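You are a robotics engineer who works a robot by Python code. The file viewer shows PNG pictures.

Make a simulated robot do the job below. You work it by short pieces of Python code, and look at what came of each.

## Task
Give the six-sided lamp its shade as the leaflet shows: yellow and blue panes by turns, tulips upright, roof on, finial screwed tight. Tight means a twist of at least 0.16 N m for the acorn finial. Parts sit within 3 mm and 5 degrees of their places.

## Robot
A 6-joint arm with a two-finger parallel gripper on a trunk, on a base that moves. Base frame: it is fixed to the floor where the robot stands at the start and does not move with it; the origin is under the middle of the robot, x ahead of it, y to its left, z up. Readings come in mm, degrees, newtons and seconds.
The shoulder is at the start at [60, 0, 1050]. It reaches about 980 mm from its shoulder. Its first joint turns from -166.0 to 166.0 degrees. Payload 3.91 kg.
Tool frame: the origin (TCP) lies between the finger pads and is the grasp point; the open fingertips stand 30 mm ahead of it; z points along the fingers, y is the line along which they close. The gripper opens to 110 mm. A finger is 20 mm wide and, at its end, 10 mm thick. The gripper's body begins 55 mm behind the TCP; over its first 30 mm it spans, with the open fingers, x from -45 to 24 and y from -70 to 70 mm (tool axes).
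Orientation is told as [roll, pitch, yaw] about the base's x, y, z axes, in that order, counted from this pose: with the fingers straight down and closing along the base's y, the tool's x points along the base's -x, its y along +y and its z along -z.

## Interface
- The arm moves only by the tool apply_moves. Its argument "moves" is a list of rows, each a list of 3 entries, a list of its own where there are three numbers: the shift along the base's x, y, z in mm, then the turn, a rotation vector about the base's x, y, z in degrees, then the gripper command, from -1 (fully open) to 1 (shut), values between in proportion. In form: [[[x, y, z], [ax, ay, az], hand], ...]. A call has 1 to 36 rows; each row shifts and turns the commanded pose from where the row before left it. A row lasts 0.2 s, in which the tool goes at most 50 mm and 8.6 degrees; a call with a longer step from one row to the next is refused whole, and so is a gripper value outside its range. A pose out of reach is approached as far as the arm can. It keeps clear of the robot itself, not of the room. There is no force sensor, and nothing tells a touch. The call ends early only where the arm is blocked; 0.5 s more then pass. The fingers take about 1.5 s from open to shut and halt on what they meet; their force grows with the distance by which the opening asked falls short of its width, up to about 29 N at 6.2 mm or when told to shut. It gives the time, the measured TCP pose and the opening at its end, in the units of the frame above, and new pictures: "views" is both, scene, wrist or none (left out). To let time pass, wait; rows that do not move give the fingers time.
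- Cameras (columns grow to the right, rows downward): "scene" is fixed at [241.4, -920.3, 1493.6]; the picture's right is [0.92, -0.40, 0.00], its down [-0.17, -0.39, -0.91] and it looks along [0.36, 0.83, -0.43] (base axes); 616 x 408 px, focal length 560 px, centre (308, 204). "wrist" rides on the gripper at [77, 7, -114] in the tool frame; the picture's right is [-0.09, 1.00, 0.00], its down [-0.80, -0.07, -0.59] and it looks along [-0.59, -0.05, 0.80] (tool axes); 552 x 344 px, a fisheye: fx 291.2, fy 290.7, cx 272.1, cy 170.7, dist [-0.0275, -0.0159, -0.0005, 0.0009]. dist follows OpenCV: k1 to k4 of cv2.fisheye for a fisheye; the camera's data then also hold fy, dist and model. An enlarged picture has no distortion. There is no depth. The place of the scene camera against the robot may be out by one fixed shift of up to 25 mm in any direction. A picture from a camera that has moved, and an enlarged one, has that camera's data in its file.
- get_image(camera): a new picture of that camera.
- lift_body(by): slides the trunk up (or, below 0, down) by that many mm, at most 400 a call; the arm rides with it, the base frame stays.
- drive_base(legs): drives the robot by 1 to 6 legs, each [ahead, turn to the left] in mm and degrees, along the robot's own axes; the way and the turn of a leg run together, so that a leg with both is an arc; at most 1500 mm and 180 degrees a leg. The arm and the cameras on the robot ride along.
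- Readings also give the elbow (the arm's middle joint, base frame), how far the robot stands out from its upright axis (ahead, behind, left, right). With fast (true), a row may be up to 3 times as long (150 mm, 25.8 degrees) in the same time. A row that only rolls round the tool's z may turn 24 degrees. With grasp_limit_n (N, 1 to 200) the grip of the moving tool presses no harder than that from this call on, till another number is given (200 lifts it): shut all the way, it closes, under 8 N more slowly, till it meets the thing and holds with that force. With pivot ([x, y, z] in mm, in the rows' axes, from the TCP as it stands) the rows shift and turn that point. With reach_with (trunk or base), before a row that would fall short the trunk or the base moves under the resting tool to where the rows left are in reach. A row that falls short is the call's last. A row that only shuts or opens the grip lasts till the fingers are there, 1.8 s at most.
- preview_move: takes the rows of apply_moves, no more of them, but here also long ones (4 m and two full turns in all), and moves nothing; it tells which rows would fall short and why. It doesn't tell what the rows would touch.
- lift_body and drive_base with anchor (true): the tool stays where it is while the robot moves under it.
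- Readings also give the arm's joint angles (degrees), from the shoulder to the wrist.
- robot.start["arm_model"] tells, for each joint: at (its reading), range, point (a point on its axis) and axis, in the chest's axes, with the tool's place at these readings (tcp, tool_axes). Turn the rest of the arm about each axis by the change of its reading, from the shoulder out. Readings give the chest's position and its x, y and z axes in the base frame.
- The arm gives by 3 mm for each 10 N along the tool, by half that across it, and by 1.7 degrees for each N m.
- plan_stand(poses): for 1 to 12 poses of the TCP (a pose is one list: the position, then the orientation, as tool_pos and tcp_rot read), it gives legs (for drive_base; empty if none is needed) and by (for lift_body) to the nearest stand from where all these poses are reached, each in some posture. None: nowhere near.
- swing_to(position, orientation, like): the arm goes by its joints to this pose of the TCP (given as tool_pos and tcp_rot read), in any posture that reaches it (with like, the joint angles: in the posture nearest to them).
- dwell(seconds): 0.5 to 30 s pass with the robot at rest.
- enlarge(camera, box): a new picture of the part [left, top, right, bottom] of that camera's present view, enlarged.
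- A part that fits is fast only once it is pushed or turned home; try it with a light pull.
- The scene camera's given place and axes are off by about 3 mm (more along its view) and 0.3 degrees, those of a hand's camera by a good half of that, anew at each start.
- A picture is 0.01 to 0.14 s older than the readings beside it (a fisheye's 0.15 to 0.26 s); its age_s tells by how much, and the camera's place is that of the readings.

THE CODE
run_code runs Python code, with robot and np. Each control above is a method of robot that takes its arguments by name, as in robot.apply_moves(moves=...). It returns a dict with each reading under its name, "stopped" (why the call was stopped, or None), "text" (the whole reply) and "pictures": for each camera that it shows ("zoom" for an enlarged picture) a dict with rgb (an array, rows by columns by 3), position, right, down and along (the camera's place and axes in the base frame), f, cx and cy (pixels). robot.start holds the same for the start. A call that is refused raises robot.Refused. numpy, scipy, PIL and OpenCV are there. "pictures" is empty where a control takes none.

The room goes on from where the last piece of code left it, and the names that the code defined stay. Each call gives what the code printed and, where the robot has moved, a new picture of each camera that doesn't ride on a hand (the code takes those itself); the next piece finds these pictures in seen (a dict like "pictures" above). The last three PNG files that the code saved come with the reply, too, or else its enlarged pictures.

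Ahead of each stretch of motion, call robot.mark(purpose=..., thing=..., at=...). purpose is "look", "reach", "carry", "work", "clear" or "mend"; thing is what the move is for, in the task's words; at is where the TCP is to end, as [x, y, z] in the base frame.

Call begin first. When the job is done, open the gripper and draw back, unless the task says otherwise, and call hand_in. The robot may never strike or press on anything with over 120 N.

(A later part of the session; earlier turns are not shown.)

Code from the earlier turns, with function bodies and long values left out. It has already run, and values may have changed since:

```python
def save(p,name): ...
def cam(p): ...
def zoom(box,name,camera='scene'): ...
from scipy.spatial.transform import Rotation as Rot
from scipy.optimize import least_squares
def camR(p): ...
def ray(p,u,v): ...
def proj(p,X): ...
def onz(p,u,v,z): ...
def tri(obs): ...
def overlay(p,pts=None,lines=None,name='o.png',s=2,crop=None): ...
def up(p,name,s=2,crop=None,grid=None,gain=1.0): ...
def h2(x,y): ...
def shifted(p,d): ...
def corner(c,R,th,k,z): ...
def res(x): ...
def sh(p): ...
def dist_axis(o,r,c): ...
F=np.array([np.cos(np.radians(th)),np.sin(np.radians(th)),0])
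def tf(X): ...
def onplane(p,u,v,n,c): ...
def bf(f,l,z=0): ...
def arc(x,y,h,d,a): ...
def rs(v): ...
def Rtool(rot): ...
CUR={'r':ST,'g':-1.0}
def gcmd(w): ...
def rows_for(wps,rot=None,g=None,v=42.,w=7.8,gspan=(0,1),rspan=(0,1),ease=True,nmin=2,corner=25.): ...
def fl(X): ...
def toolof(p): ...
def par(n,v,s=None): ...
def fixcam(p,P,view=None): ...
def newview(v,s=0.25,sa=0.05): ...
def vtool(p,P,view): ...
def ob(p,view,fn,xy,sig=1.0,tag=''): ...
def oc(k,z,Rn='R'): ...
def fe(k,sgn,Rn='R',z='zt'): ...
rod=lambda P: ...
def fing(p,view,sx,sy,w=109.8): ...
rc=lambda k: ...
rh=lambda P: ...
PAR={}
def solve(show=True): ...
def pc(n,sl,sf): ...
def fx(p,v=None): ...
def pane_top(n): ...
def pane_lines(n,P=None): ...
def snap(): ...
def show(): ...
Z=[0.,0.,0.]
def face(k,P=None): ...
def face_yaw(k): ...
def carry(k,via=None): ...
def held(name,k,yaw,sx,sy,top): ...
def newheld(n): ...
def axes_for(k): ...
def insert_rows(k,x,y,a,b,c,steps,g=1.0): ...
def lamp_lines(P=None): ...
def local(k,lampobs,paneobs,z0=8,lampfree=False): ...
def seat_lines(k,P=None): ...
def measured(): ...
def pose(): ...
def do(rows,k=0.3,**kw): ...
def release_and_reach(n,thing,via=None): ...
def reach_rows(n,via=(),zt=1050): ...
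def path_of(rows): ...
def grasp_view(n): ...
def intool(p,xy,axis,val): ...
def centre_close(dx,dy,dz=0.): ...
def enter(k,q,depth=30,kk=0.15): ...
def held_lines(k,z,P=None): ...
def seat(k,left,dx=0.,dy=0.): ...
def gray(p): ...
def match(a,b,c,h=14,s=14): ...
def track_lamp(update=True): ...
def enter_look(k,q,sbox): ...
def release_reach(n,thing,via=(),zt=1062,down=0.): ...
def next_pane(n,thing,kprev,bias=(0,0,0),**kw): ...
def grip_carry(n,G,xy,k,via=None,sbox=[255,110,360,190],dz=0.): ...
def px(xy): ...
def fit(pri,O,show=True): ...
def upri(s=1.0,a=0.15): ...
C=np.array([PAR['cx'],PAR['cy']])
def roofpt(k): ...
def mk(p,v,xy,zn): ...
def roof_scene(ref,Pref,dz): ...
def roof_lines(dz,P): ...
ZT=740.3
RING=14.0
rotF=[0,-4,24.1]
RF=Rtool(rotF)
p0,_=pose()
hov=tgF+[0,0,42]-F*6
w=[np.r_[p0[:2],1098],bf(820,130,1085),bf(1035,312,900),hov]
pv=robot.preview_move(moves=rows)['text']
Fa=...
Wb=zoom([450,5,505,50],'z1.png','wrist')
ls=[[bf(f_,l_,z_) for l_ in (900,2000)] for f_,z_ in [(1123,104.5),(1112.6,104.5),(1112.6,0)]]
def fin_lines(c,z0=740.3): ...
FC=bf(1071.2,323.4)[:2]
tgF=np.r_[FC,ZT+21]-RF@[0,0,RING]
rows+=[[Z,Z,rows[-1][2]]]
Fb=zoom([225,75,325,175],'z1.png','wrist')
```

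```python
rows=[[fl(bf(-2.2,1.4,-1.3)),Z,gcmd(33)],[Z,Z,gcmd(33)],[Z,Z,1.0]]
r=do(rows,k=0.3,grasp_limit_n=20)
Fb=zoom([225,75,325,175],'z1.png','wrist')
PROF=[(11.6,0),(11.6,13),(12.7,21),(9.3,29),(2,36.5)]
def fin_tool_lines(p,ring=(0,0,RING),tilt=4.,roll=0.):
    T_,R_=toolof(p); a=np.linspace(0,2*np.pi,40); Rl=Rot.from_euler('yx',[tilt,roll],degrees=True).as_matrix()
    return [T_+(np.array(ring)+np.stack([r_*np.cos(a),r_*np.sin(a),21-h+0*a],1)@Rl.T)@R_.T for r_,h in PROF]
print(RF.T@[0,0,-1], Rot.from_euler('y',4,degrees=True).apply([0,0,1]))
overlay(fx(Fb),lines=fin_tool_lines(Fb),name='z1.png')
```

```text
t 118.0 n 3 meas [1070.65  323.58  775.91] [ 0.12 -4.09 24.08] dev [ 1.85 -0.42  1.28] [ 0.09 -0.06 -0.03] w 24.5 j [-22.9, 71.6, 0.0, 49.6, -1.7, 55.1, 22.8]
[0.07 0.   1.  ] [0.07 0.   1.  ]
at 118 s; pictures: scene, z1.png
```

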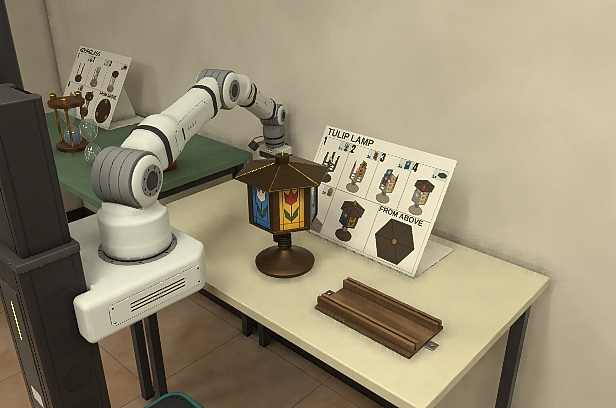

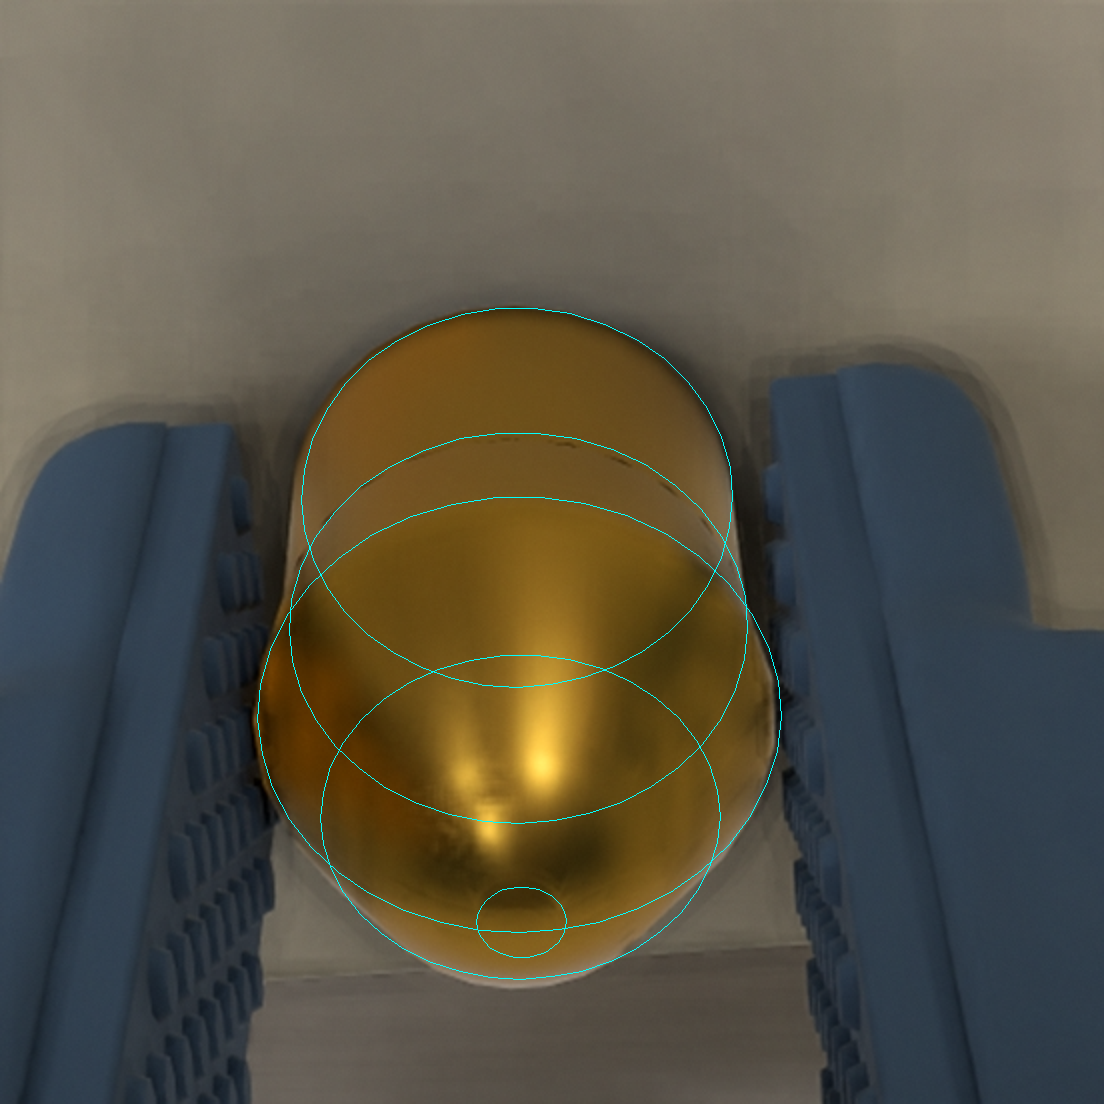

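```python
YS=163.
def tcp_for(bottom,rot,tilt=4.):
    Rt=Rtool(rot); ax=Rot.from_euler('y',tilt,degrees=True).apply([0,0,1])
    return np.array(bottom)-Rt@(np.array([0,0,RING])+21*ax)
rotS=[0,-4,YS]; e=tcp_for([*C,PAR['zrod']+32],rotS); print(tf(e))
robot.mark(purpose='carry',thing='acorn finial',at=fl(tcp_for([*C,PAR['zrod']-2],rotS)))
p0,_=pose()
w=[p0+[0,0,45]-F*5,bf(990,285,930),bf(850,150,1095),e+[0,0,8],e]
rows=rows_for(w,rot=rotS,corner=[25,60,70,8],rspan=(0.12,0.97),w=8.3); rows+=[[Z,Z,1.0]]
print(path_of(rows)); pv=robot.preview_move(moves=rows)['text']; print(pv)
if pv.startswith('every row'):
    r=do(rows,k=0.4); print(r['text'])
    Fc=zoom([225,55,325,175],'z1.png','wrist'); overlay(fx(Fc),lines=fin_tool_lines(Fc),name='z1.png'); up(CUR['p'],'w.png',2,gain=1.2)
    Sf=zoom([240,115,330,175],'z2.png'); up(Sf,'z2.png',2,gain=1.3)
```

```text
[ 714.6   -62.61 1109.26]
[[1068.37  323.87  783.9 ]
 [1065.9   323.71  803.85]
 [1055.35  319.12  832.73]
 [1037.59  309.88  859.6 ]
 [1019.57  300.4   886.22]
 [1001.37  289.4   912.12]
 [ 983.    275.99  936.72]
 [ 964.55  260.25  959.85]
 [ 946.15  242.71  981.69]
 [ 927.75  224.97 1003.37]
 [ 909.35  207.23 1025.05]
 [ 890.95  189.49 1046.74]
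 [ 872.28  170.44 1066.99]
 [ 853.17  148.21 1083.15]
 [ 834.09  123.09 1094.37]
 [ 815.59   95.88 1100.51]
 [ 797.62   67.75 1103.61]
 [ 779.68   39.59 1106.56]
 [ 761.75   11.43 1109.51]
 [ 743.81  -16.73 1112.46]
 [ 727.07  -43.02 1115.21]
 [ 716.31  -59.92 1116.44]
 [ 714.6   -62.61 1109.26]
 [ 714.6   -62.61 1109.26]]
every row is in reach
t 123.0 n 24 meas [ 714.05  -65.12 1108.82] [ -0.32  -4.26 163.17] dev [-0.55 -2.51 -0.45] [0.39 0.16 0.15] w 24.2 j [19.1, -2.4, 0.0, 119.6, 2.0, 66.6, -159.9]
time_s: 123.0
tool_pos: [677.6, 235.5, 1110.9]
tcp_rot: [-0.3, -4.3, 163.3]
gripper_width: 24.2
joint angles: [19.1, -2.4, 0.0, 119.6, 2.0, 66.6, -159.9]
elbow: [343.3, 204.0, 1454.1]
joints allow a turn about the tool's z of: [330.0, -10.0]
trunk travel left (down, up): [-475.0, 135.0]
robot x, y, heading: [274.9, 181.5, 23.4]
stands out: [484.0, 260.0, 263.0, 263.0]
chest position: [269.3, 179.4, 1049.7]
chest axes: [[0.9188, 0.3947, -0.0002], [-0.3947, 0.9188, 0.0001], [0.0002, 0.0001, 1.0]]
at 123 s; pictures: scene, z1.png, w.png, z2.png
```

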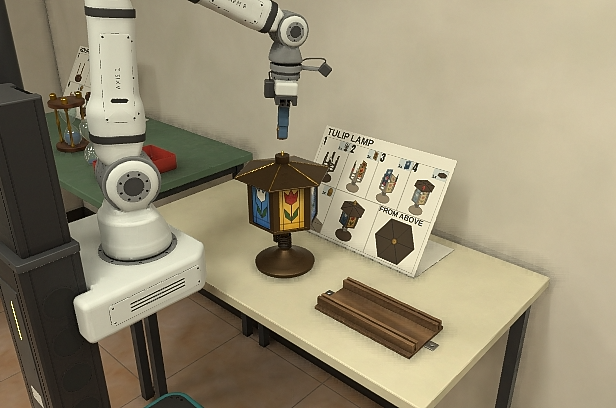

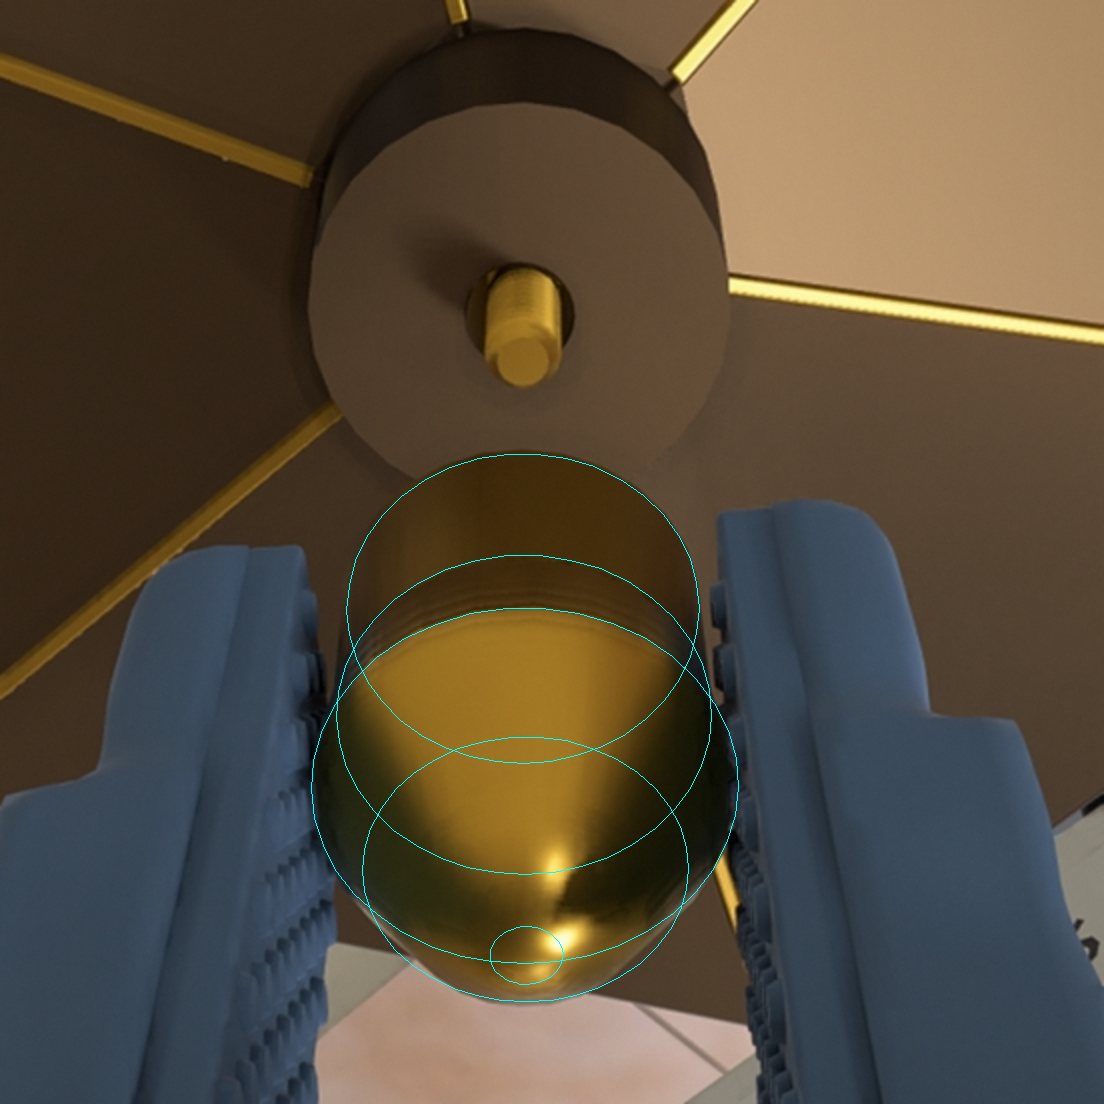

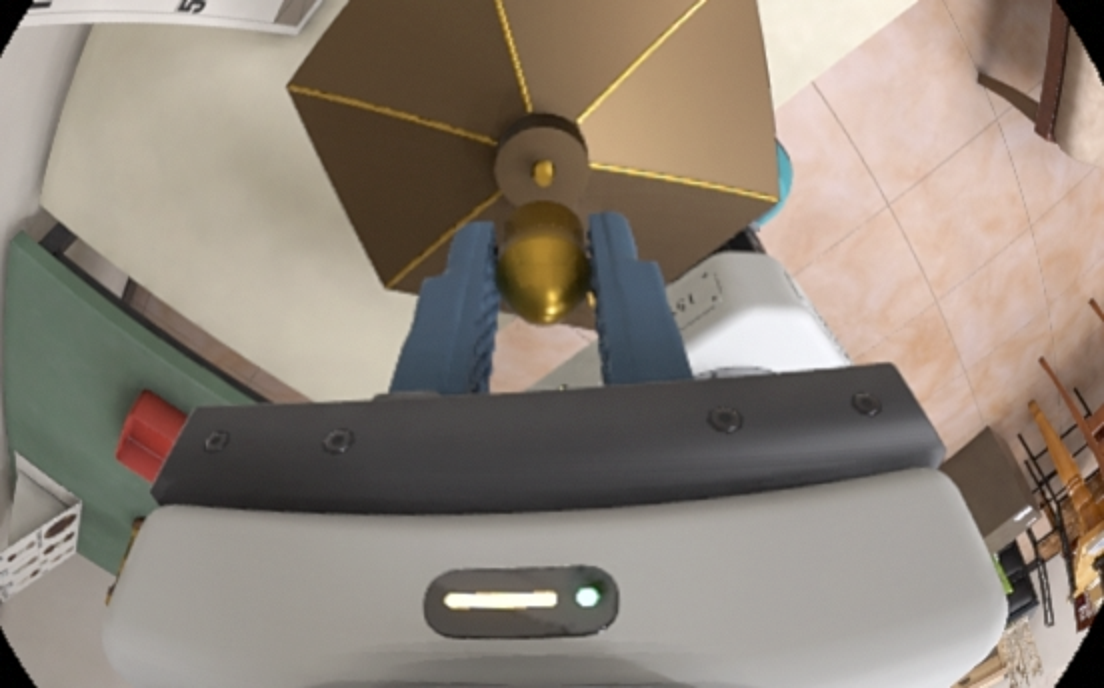

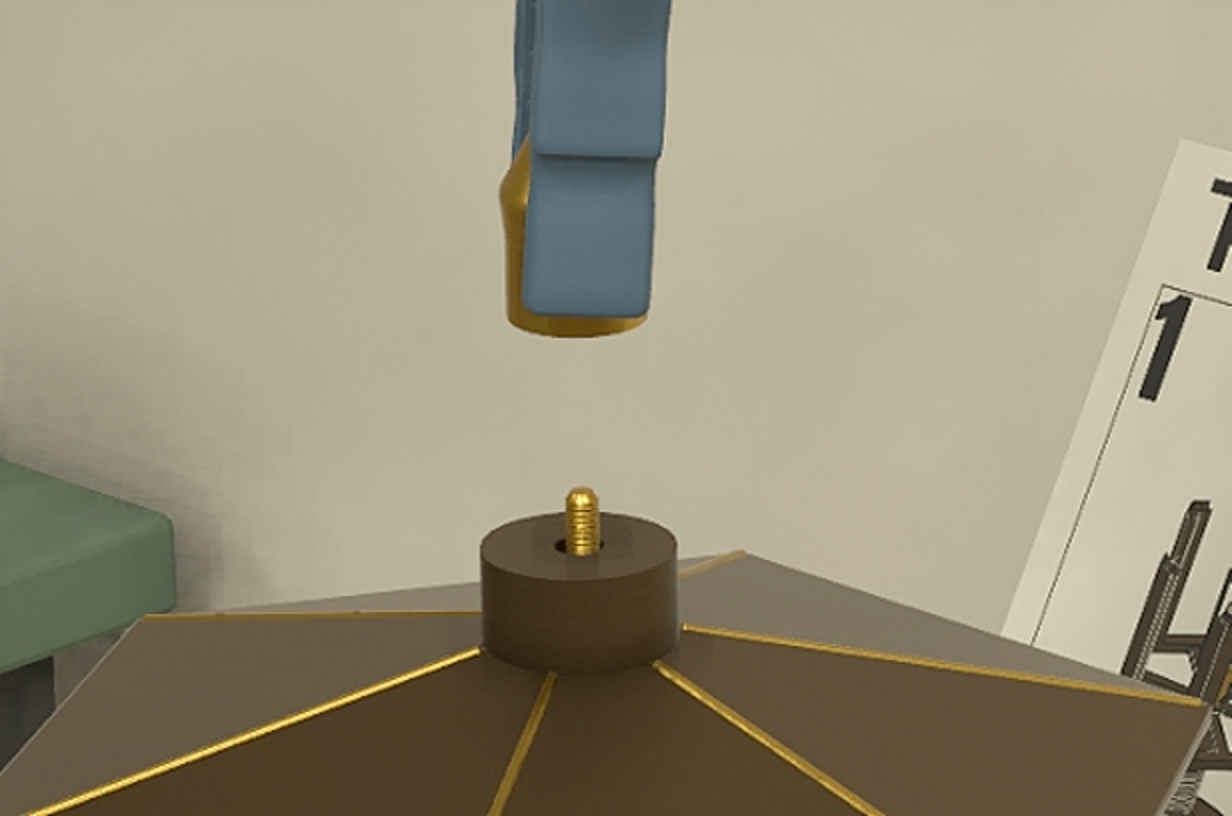

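```python
def fin_bottom(p,ring=(0,-0.15,RING),tilt=4.):
    def f(P):
        T_,R_=vtool(p,P,'u'); ax=Rot.from_euler('y',tilt,degrees=True).apply([0,0,1])
        return T_+R_@(np.array(ring)+[P.get('ex',0),0,P.get('ez',0)]+21*ax)
    return f
pri=upri(1.3,0.15); pri.update(cx=(PAR['cx'],0.5),cy=(PAR['cy'],0.5),zrod=(PAR['zrod'],0.5),ex=(0,0.3),ez=(0,0.5))
P7=fit(pri,[(Fc,rod,(523,362)),(Sf,rod,(582,490)),(Sf,fin_bottom(Fc),(577.7,316))])
dv=fin_bottom(Fc)(P7)-rod(P7); print('finial - rod',dv)
print('scene only lateral',(onplane(fx(Sf),*px((577.7,316)),np.array([.36,.93,0]),np.r_[C,0]@np.array([.36,.93,0]))-onplane(fx(Sf),*px((582,490)),np.array([.36,.93,0]),np.r_[C,0]@np.array([.36,.93,0]))))
```

```text
ux=-2.09(0.51) uy=2.77(0.55) uz=0.75(0.65) ua=0.06(0.15) ub=0.08(0.16) uc=0.00(0.15) cx=676.60(0.40) cy=236.94(0.49) zrod=1042.19(0.34) ex=0.68(0.48) ez=0.62(0.57)
res [-0.2  1.1  2.   1.  -3.  -0.9]
finial - rod [-1.54  0.85 31.76]
scene only lateral [-0.06  0.02 31.13]
at 123 s; pictures: none, as the robot has not moved
```

```python
q=fx(Fc); T_,R_=toolof(Fc); B=fin_bottom(Fc)(PAR); print('finial bottom (model)',B,'rod model',rod(PAR),'cam',q['position'])
for gap in (30,31,32,33): print(gap, onz(q,*px((523,362)),B[2]-gap)-B)
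print('scene says finial bottom', onplane(fx(Sf),*px((577.7,316)),np.array([.36,.93,0]),np.r_[C,0]@np.array([.36,.93,0])))
Fd=zoom([248,75,298,125],'z1.png','wrist'); up(Fd,'z1.png',2,gain=1.8)
Sg=zoom([268,125,298,160],'z2.png'); 
Rt=Rtool(pose()[1])
overlay(fx(Sg),lines=fin_tool_lines(Fc)+[[rod(PAR)+[0,0,60],rod(PAR)-[0,0,20]]],pts=[T_+R_@[a,b,30] for a in(-9.8,9.8) for b in (22,)],name='z2.png')
```

```text
finial bottom (model) [ 676.59  235.16 1073.86] rod model [ 676.12  237.29 1042.29] cam [ 755.14  203.83 1217.71]
30 [  3.4   -1.57 -30.  ]
31 [  2.96  -1.4  -31.  ]
32 [  2.53  -1.23 -32.  ]
33 [  2.1   -1.06 -33.  ]
scene says finial bottom [ 675.97  237.35 1073.63]
at 123 s; pictures: z1.png, z2.png
```

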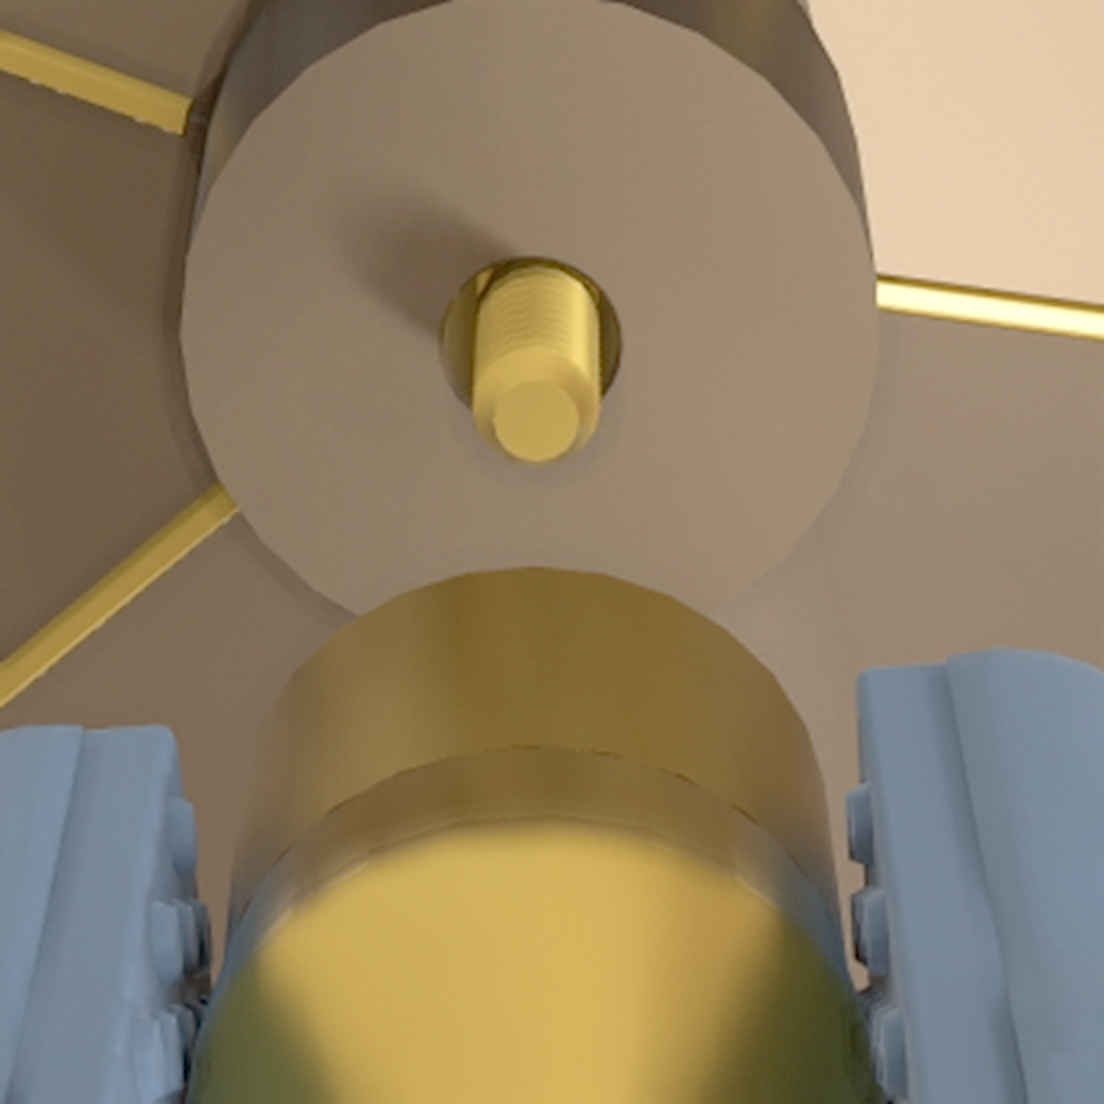

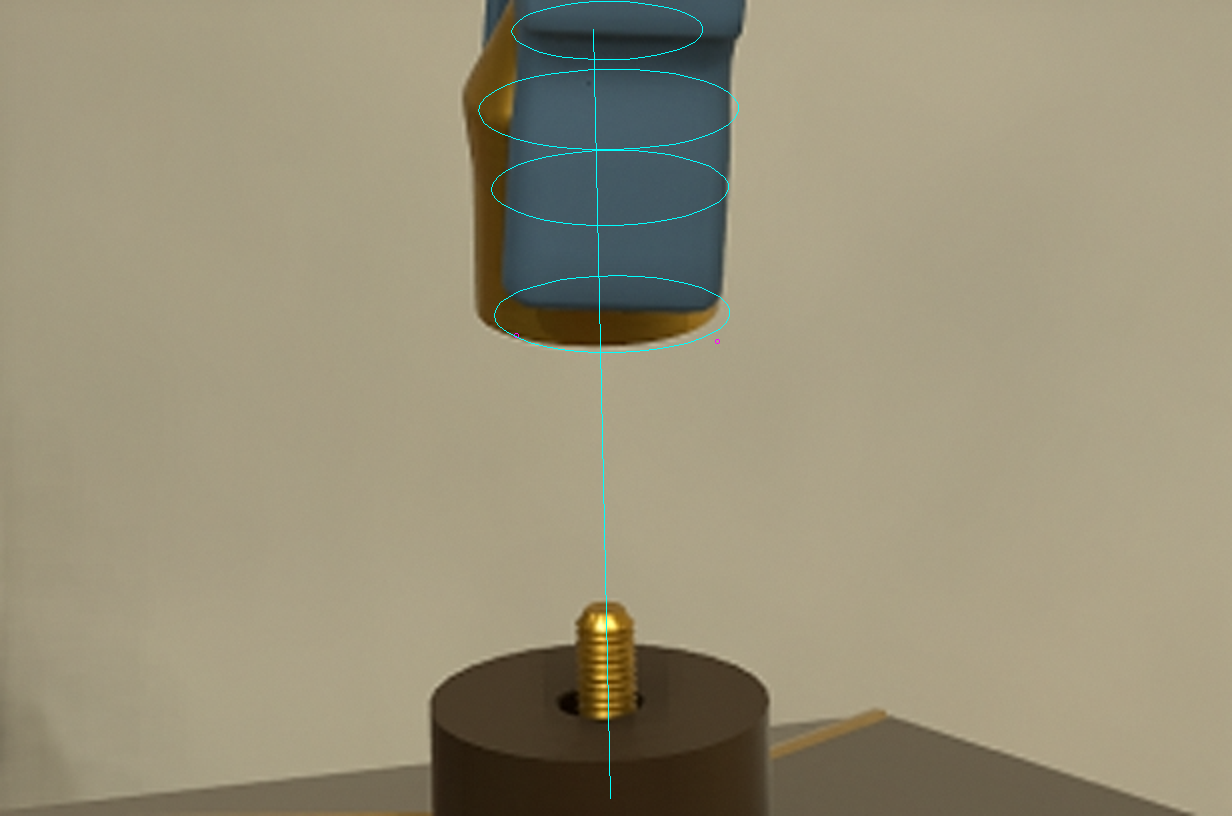

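```python
robot.dwell(seconds=0.5); snap()
Fd=zoom([248,75,298,125],'z1.png','wrist'); up(Fd,'z1.png',2,gain=1.8)
Sg=zoom([268,125,298,160],'z2.png'); overlay(fx(Sg),lines=[[rod(PAR)+[0,0,60],rod(PAR)-[0,0,20]]],name='z2.png')
print(tf(toolof(Fd)[0]))
```

```text
[ 713.95  -64.88 1109.05]
at 123 s; pictures: scene, z1.png, z2.png
```

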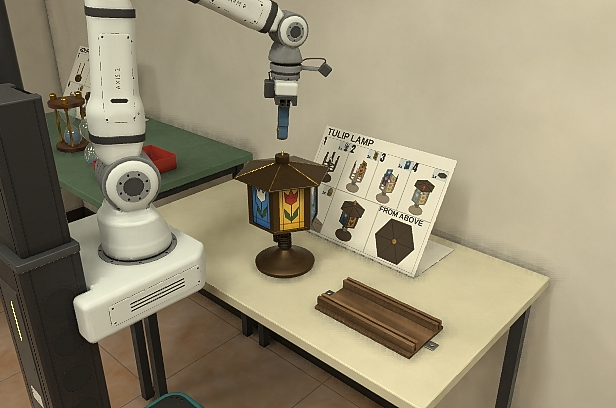

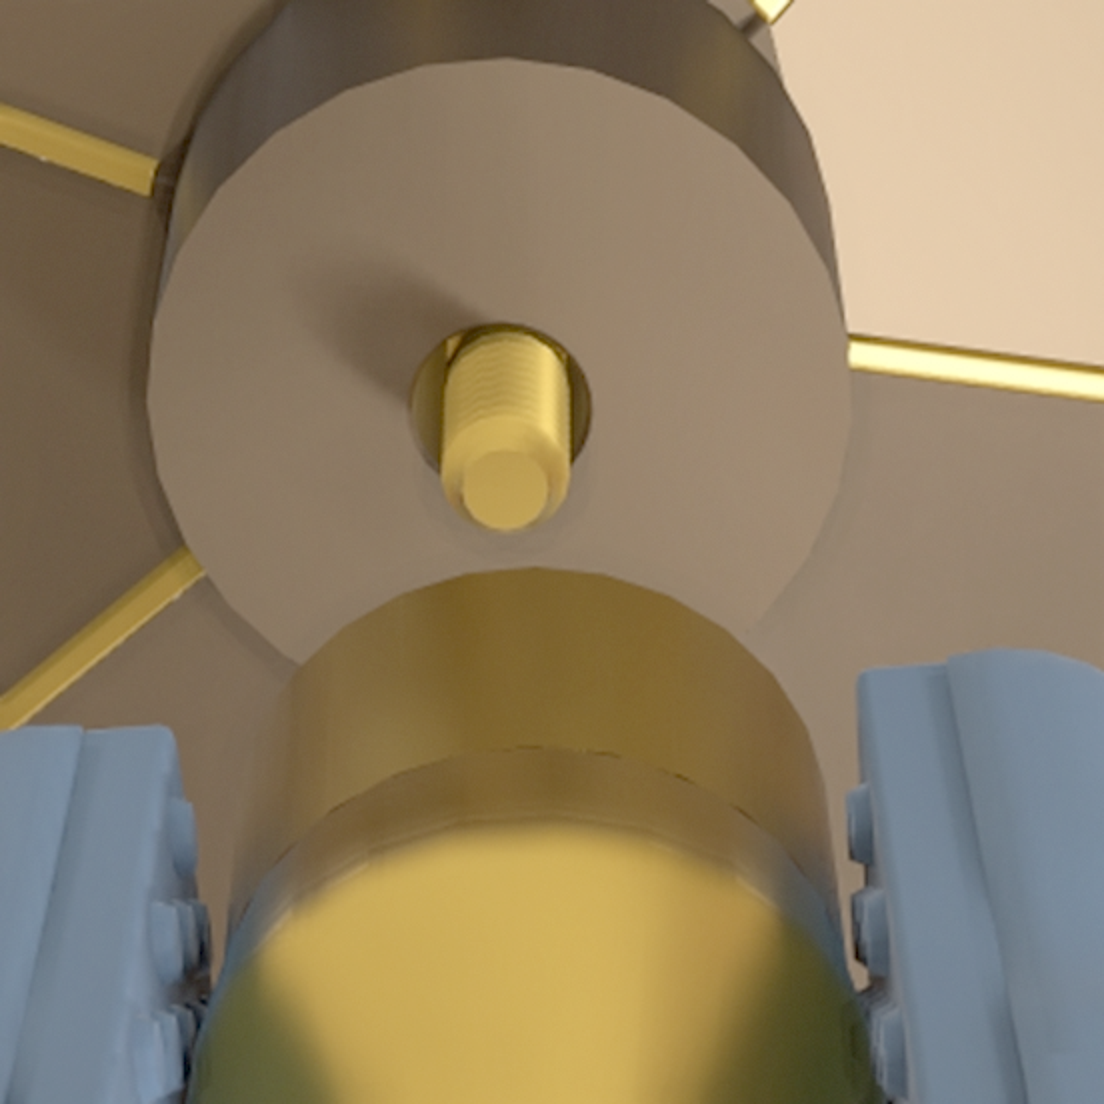

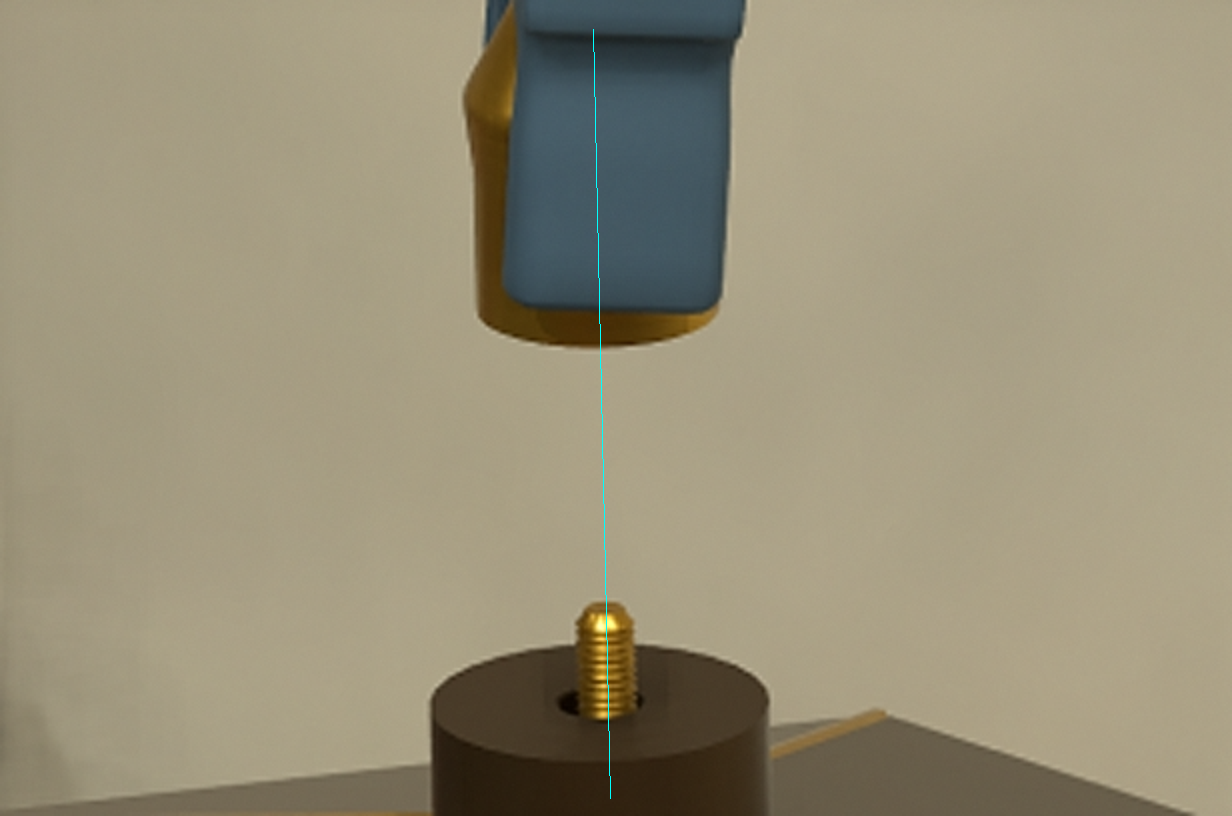

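```python
P7=fit(pri,[(Fd,rod,(505,490)),(Sg,rod,(604.5,606)),(Sg,fin_bottom(Fd),(598.5,311))])
dv=fin_bottom(Fd)(P7)-rod(P7); print('finial - rod',dv)
q=fixcam(Fd,P7,'u'); ZH=1032.6
print('hole - rod',onz(q,*px((501,409)),ZH)-rod(P7))
print('hub top z (scene)',onplane(fx(Sg),*px((600,703)),np.array([.36,.93,0]),np.r_[C,0]@np.array([.36,.93,0])))
```

```text
ux=-0.70(0.31) uy=0.81(0.46) uz=-0.23(0.47) ua=0.01(0.15) ub=0.00(0.15) uc=-0.00(0.15) cx=676.04(0.22) cy=237.34(0.43) zrod=1042.57(0.24) ex=-0.05(0.23) ez=0.04(0.43)
res [-0.  -0.   0.1  0.2  0.1 -0. ]
finial - rod [-0.36 -1.18 31.25]
hole - rod [-0.54  0.48 -9.97]
hub top z (scene) [ 675.4   237.57 1032.37]
at 123 s; pictures: none, as the robot has not moved
```

```python
PAR.update(cx=P7['cx'],cy=P7['cy'],zrod=P7['zrod']); C=np.array([PAR['cx'],PAR['cy']]); HUB=np.r_[C+[-0.54,0.48],1032.5]
CUR['T']=vtool(Fd,P7,'u')[0]
ZZ=lambda n,g=1.0: [[Z,Z,g]]*n
rows=[[[0.2,0.6,-5],Z,1.0],[[0.15,0.5,-10],Z,1.0],[[0,0,-9],Z,1.0],[[0,0,-4.5],Z,1.0]]+ZZ(3)
r=do(rows,k=0.2)
def hub_lines(P=None):
    a=np.linspace(0,2*np.pi,50); Ls=[np.stack([HUB[0]+17*np.cos(a),HUB[1]+17*np.sin(a),HUB[2]+h+0*a],1) for h in (0,-16.7)]
    return Ls+[[corner(HUB,19,PAR['th'],k,HUB[2]-16),corner(HUB,113,PAR['th'],k,HUB[2]-42)] for k in range(6)]
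Fe=zoom([230,65,320,155],'z1.png','wrist'); up(Fe,'z1.png',2,gain=1.8)
Sg=zoom([268,133,298,168],'z2.png'); overlay(fx(Sg),lines=[[rod(PAR)+[0,0,60],rod(PAR)-[0,0,20]]],name='z2.png')
```

```text
t 124.9 n 7 meas [ 714.74  -62.59 1081.75] [ -0.3   -4.43 163.  ] dev [0.33 0.41 1.43] [ 0.26  0.25 -0.08] w 24.2 j [18.6, -0.5, 0.0, 122.4, 2.1, 61.8, -159.6]
at 125 s; pictures: scene, z1.png, z2.png
```

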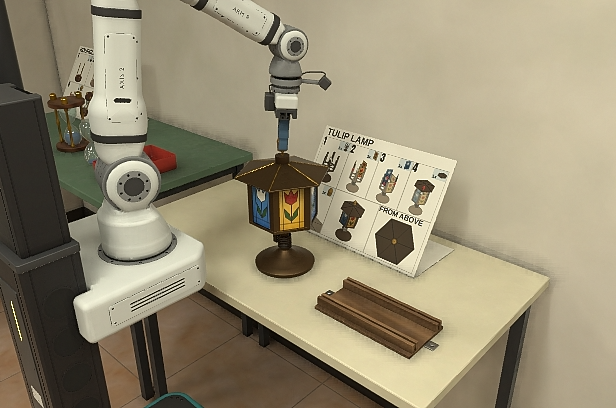

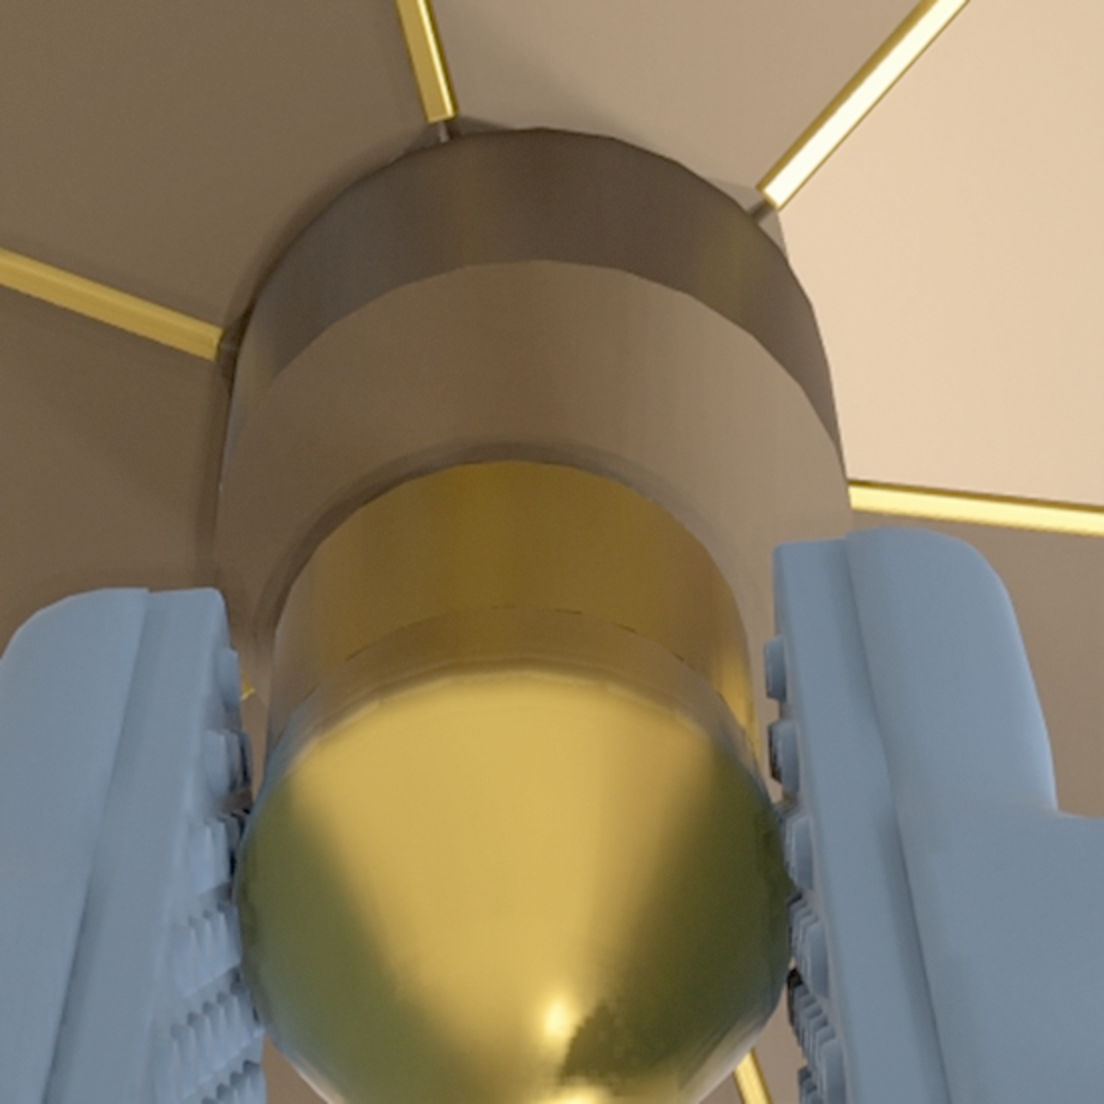

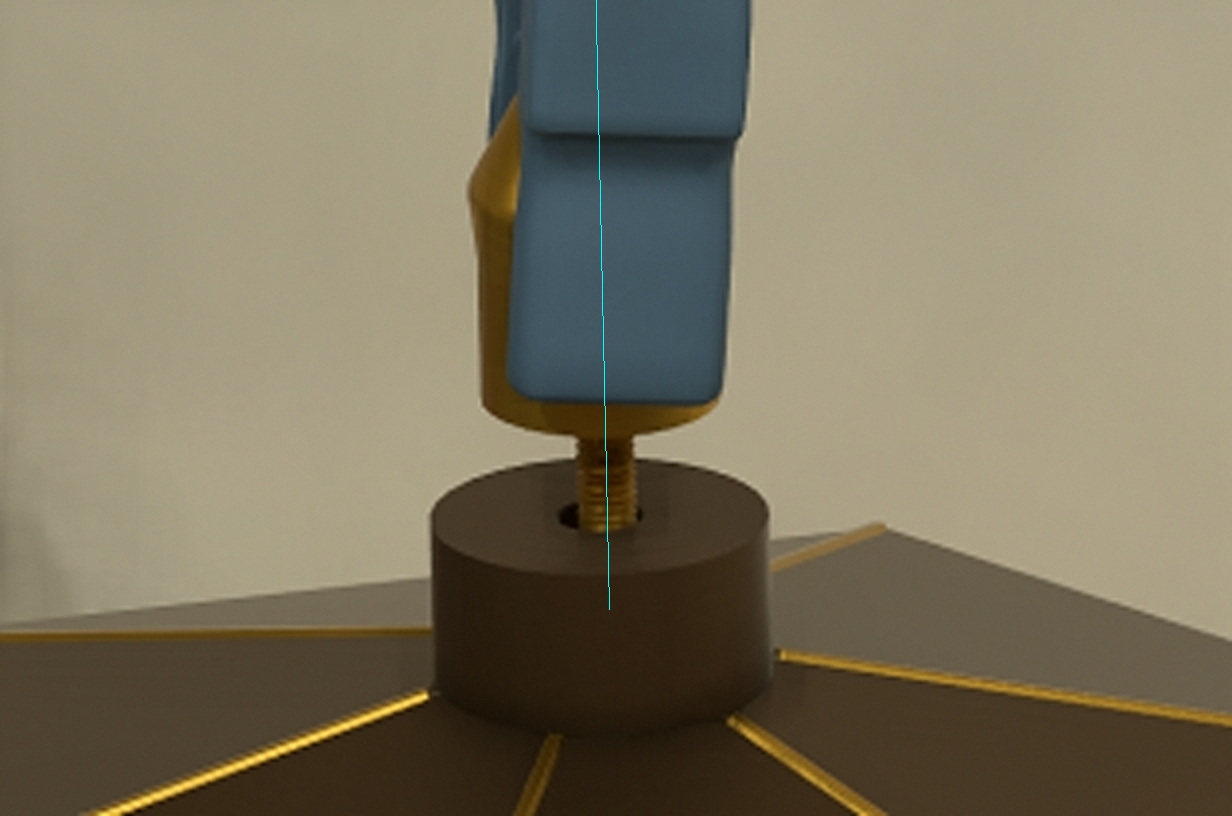

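```python
def hubfit(p,rim,extra=(),pri=None):
    pri=pri or upri(1.5,0.12); pri=dict(pri); pri['hr']=(17,0.1); names=list(pri)
    def rs(x):
        P=dict(PAR); P.update(zip(names,x)); q=fixcam(p,P,'u')
        r=[(np.linalg.norm(onz(q,*px(xy),HUB[2])[:2]-HUB[:2])-P['hr'])/0.08 for xy in rim]
        for pp,fn,xy in extra: r+=list(proj(fixcam(pp,P,'u'),fn(P))[0]-px(xy))
        return np.r_[r,[(P[n]-pri[n][0])/pri[n][1] for n in names]]
    s=least_squares(rs,[pri[n][0] for n in names],loss='soft_l1',f_scale=2); P=dict(PAR); P.update(zip(names,s.x))
    print(dict(zip(names,np.round(s.x,2).tolist())),np.round(s.fun[:len(rim)+2*len(extra)],1)); return P
P8=hubfit(Fe,[(548,260),(624,270),(694,296),(470,263),(398,286),(330,325),(800,384),(755,336),(218,535)],[(Sg,fin_bottom(Fe),(602,400))])
dv=fin_bottom(Fe)(P8)-rod(PAR); print('finial - rod',dv)
overlay(fixcam(Fe,P8,'u'),lines=hub_lines(),name='z1.png')
```

```text
{'ux': 0.09, 'uy': 1.15, 'uz': -2.41, 'ua': 0.03, 'ub': -0.01, 'uc': -0.0, 'hr': 16.78} [-0.6 -0.2 -0.1  1.3  0.6  0.5 -0.7 -0.1 -2.8 -1.1 -1.2]
finial - rod [0.15 1.61 1.82]
at 125 s; pictures: z1.png
```

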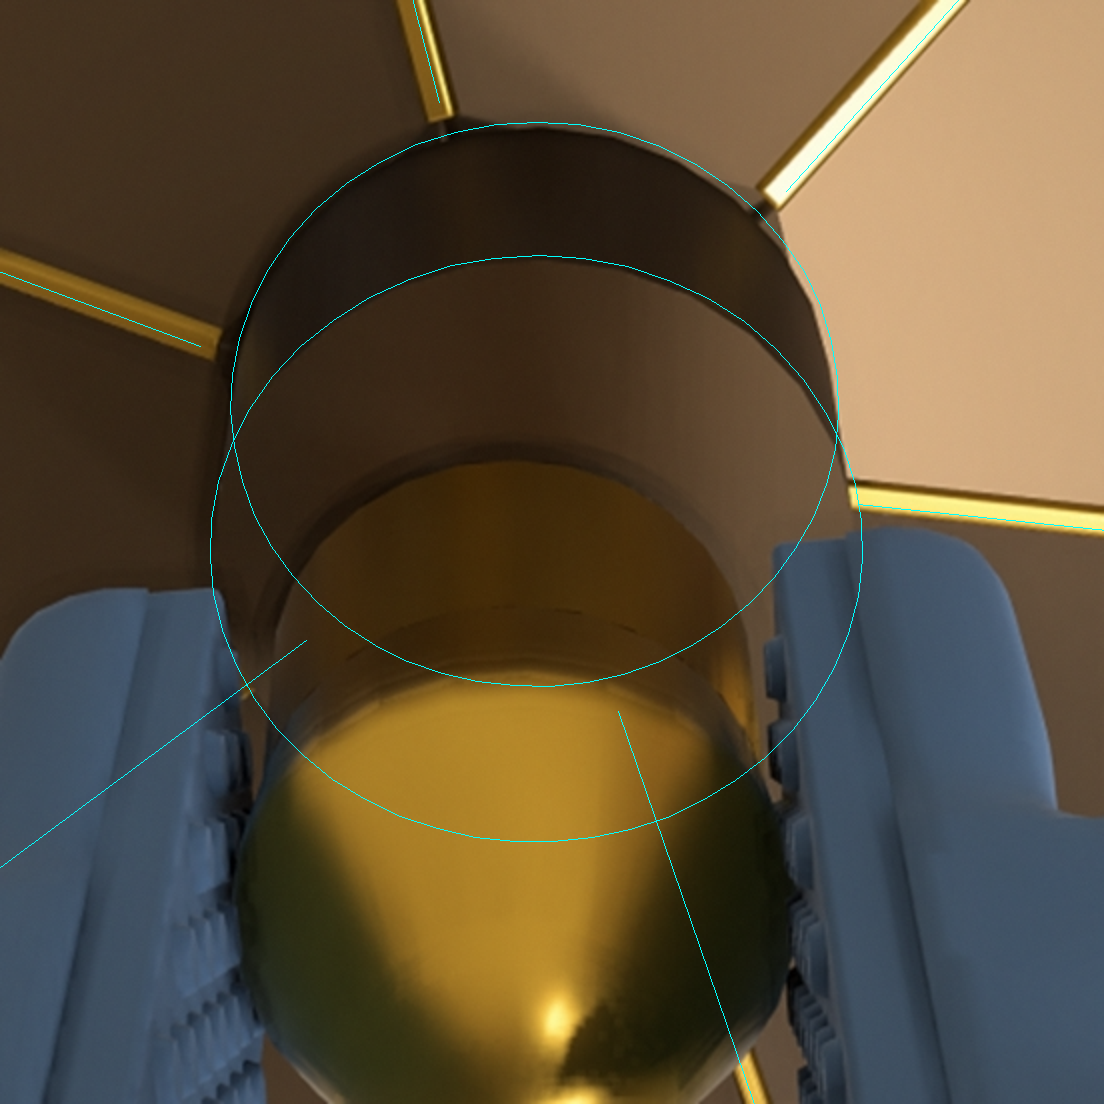

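```python
rows=[[[-0.05,-0.6,-0.6],Z,1.0],[[-0.05,-0.6,-0.6],Z,1.0]]+ZZ(3)
r=do(rows,k=0.2)
Fe2=zoom([230,65,320,155],'z1.png','wrist'); up(Fe2,'z1.png',2,gain=1.8)
Sg2=zoom([268,133,298,168],'z2.png'); overlay(fx(Sg2),lines=[[rod(PAR)+[0,0,60],rod(PAR)-[0,0,20]]],name='z2.png')
for c in [(218,60),(385,100),(110,170)]: print('wrist',match(gray(Fe),gray(Fe2),c,22,25))
print('scene',match(gray(Sg),gray(Sg2),(300,190),(70,25),25))
```

```text
t 126.4 n 5 meas [ 713.6   -63.25 1079.96] [ -0.39  -4.29 163.13] dev [-0.29  0.72  0.55] [0.26 0.05 0.06] w 24.2 j [19.0, -0.6, 0.0, 122.7, 2.1, 61.7, -159.9]
wrist (array([-23.03,   2.16], dtype=float32), 0.9974923729896545)
wrist (array([-22.08,   2.07], dtype=float32), 0.9985401630401611)
wrist (array([-22.27,   2.24], dtype=float32), 0.9939501881599426)
scene (array([-0.15,  6.64], dtype=float32), 0.9951539039611816)
at 126 s; pictures: scene, z1.png, z2.png
```

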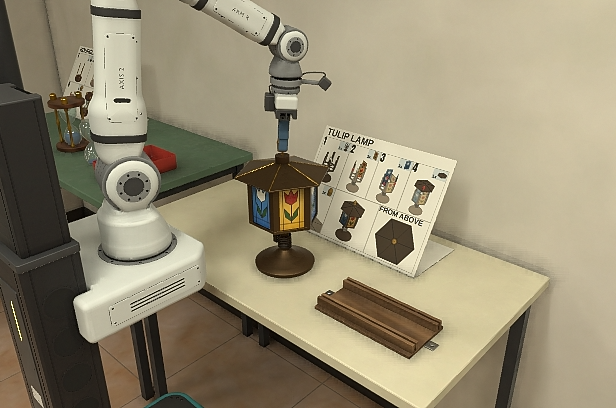

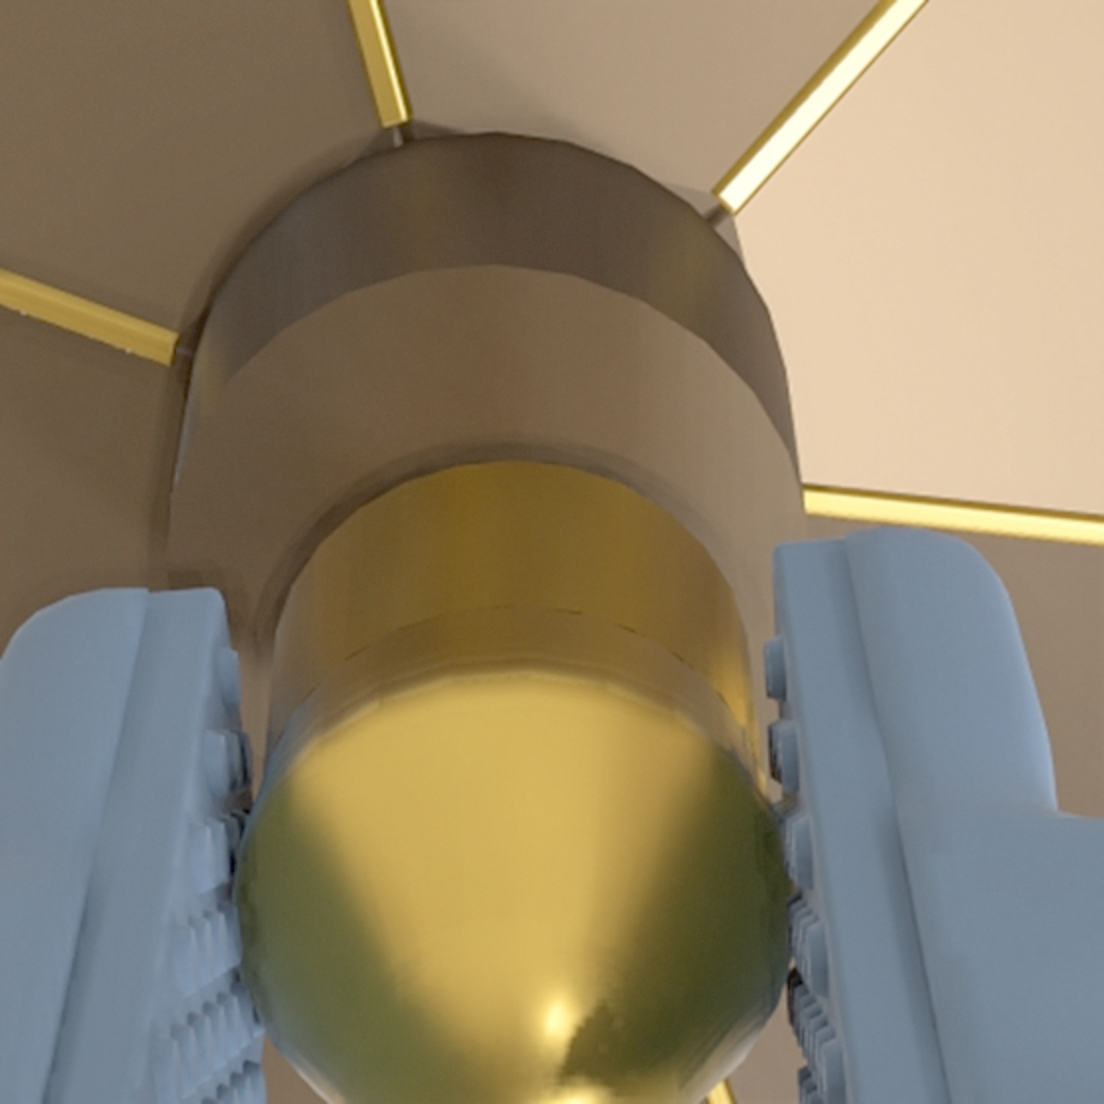

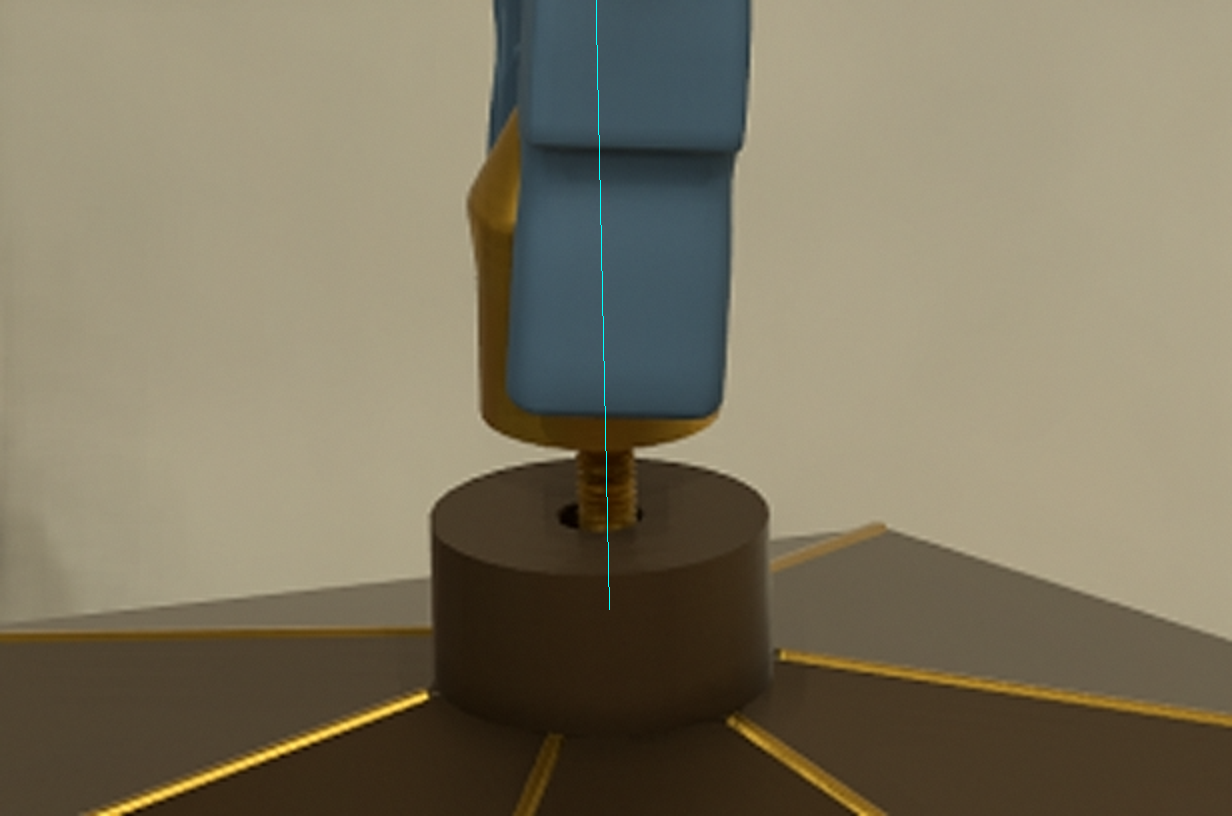

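```python
def fin_z(S,c=(300,190),ref=None):
    dd,mx=match(gray(ref or Sg2),gray(S),c,(70,25),60); return dd/5.1*[1,1/0.95],mx
rows=[[[0.35,0.1,-1.5],Z,1.0],[[0,0,-2],Z,1.0],[[0,0,-1.5],Z,1.0]]+ZZ(3)
r=do(rows,k=0.0)
Fe3=zoom([230,65,320,155],'z1.png','wrist'); up(Fe3,'z1.png',2,gain=1.8)
Sg3=zoom([268,133,298,168],'z2.png'); overlay(fx(Sg3),lines=[[rod(PAR)+[0,0,60],rod(PAR)-[0,0,20]]],name='z2.png')
for c in [(197,60),(363,100),(88,172)]: print('wrist',match(gray(Fe2),gray(Fe3),c,22,35))
print('finial in hand',match(gray(Fe2),gray(Fe3),(255,330),(80,20),10))
print('scene right/down mm',fin_z(Sg3,(300,180)),'roof',match(gray(Sg2),gray(Sg3),(380,340),25,10))
```

```text
t 127.7 n 6 meas [ 713.    -63.07 1075.04] [ -0.49  -4.4  163.08] dev [-1.2   0.8   0.53] [ 0.33  0.12 -0.01] w 24.2 j [19.2, -0.1, 0.0, 123.1, 2.3, 60.8, -160.3]
wrist (array([ 2.22, 26.86], dtype=float32), 0.9904440641403198)
wrist (array([ 5.77, 27.77], dtype=float32), 0.9961673021316528)
wrist (array([-0.11, 28.12], dtype=float32), 0.994186520576477)
finial in hand (array([-0.13,  0.16], dtype=float32), 0.9980039596557617)
scene right/down mm (array([0.81, 5.52]), 0.9966989755630493) roof (array([ 0.06, -0.02], dtype=float32), 0.9976127743721008)
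at 128 s; pictures: scene, z1.png, z2.png
```

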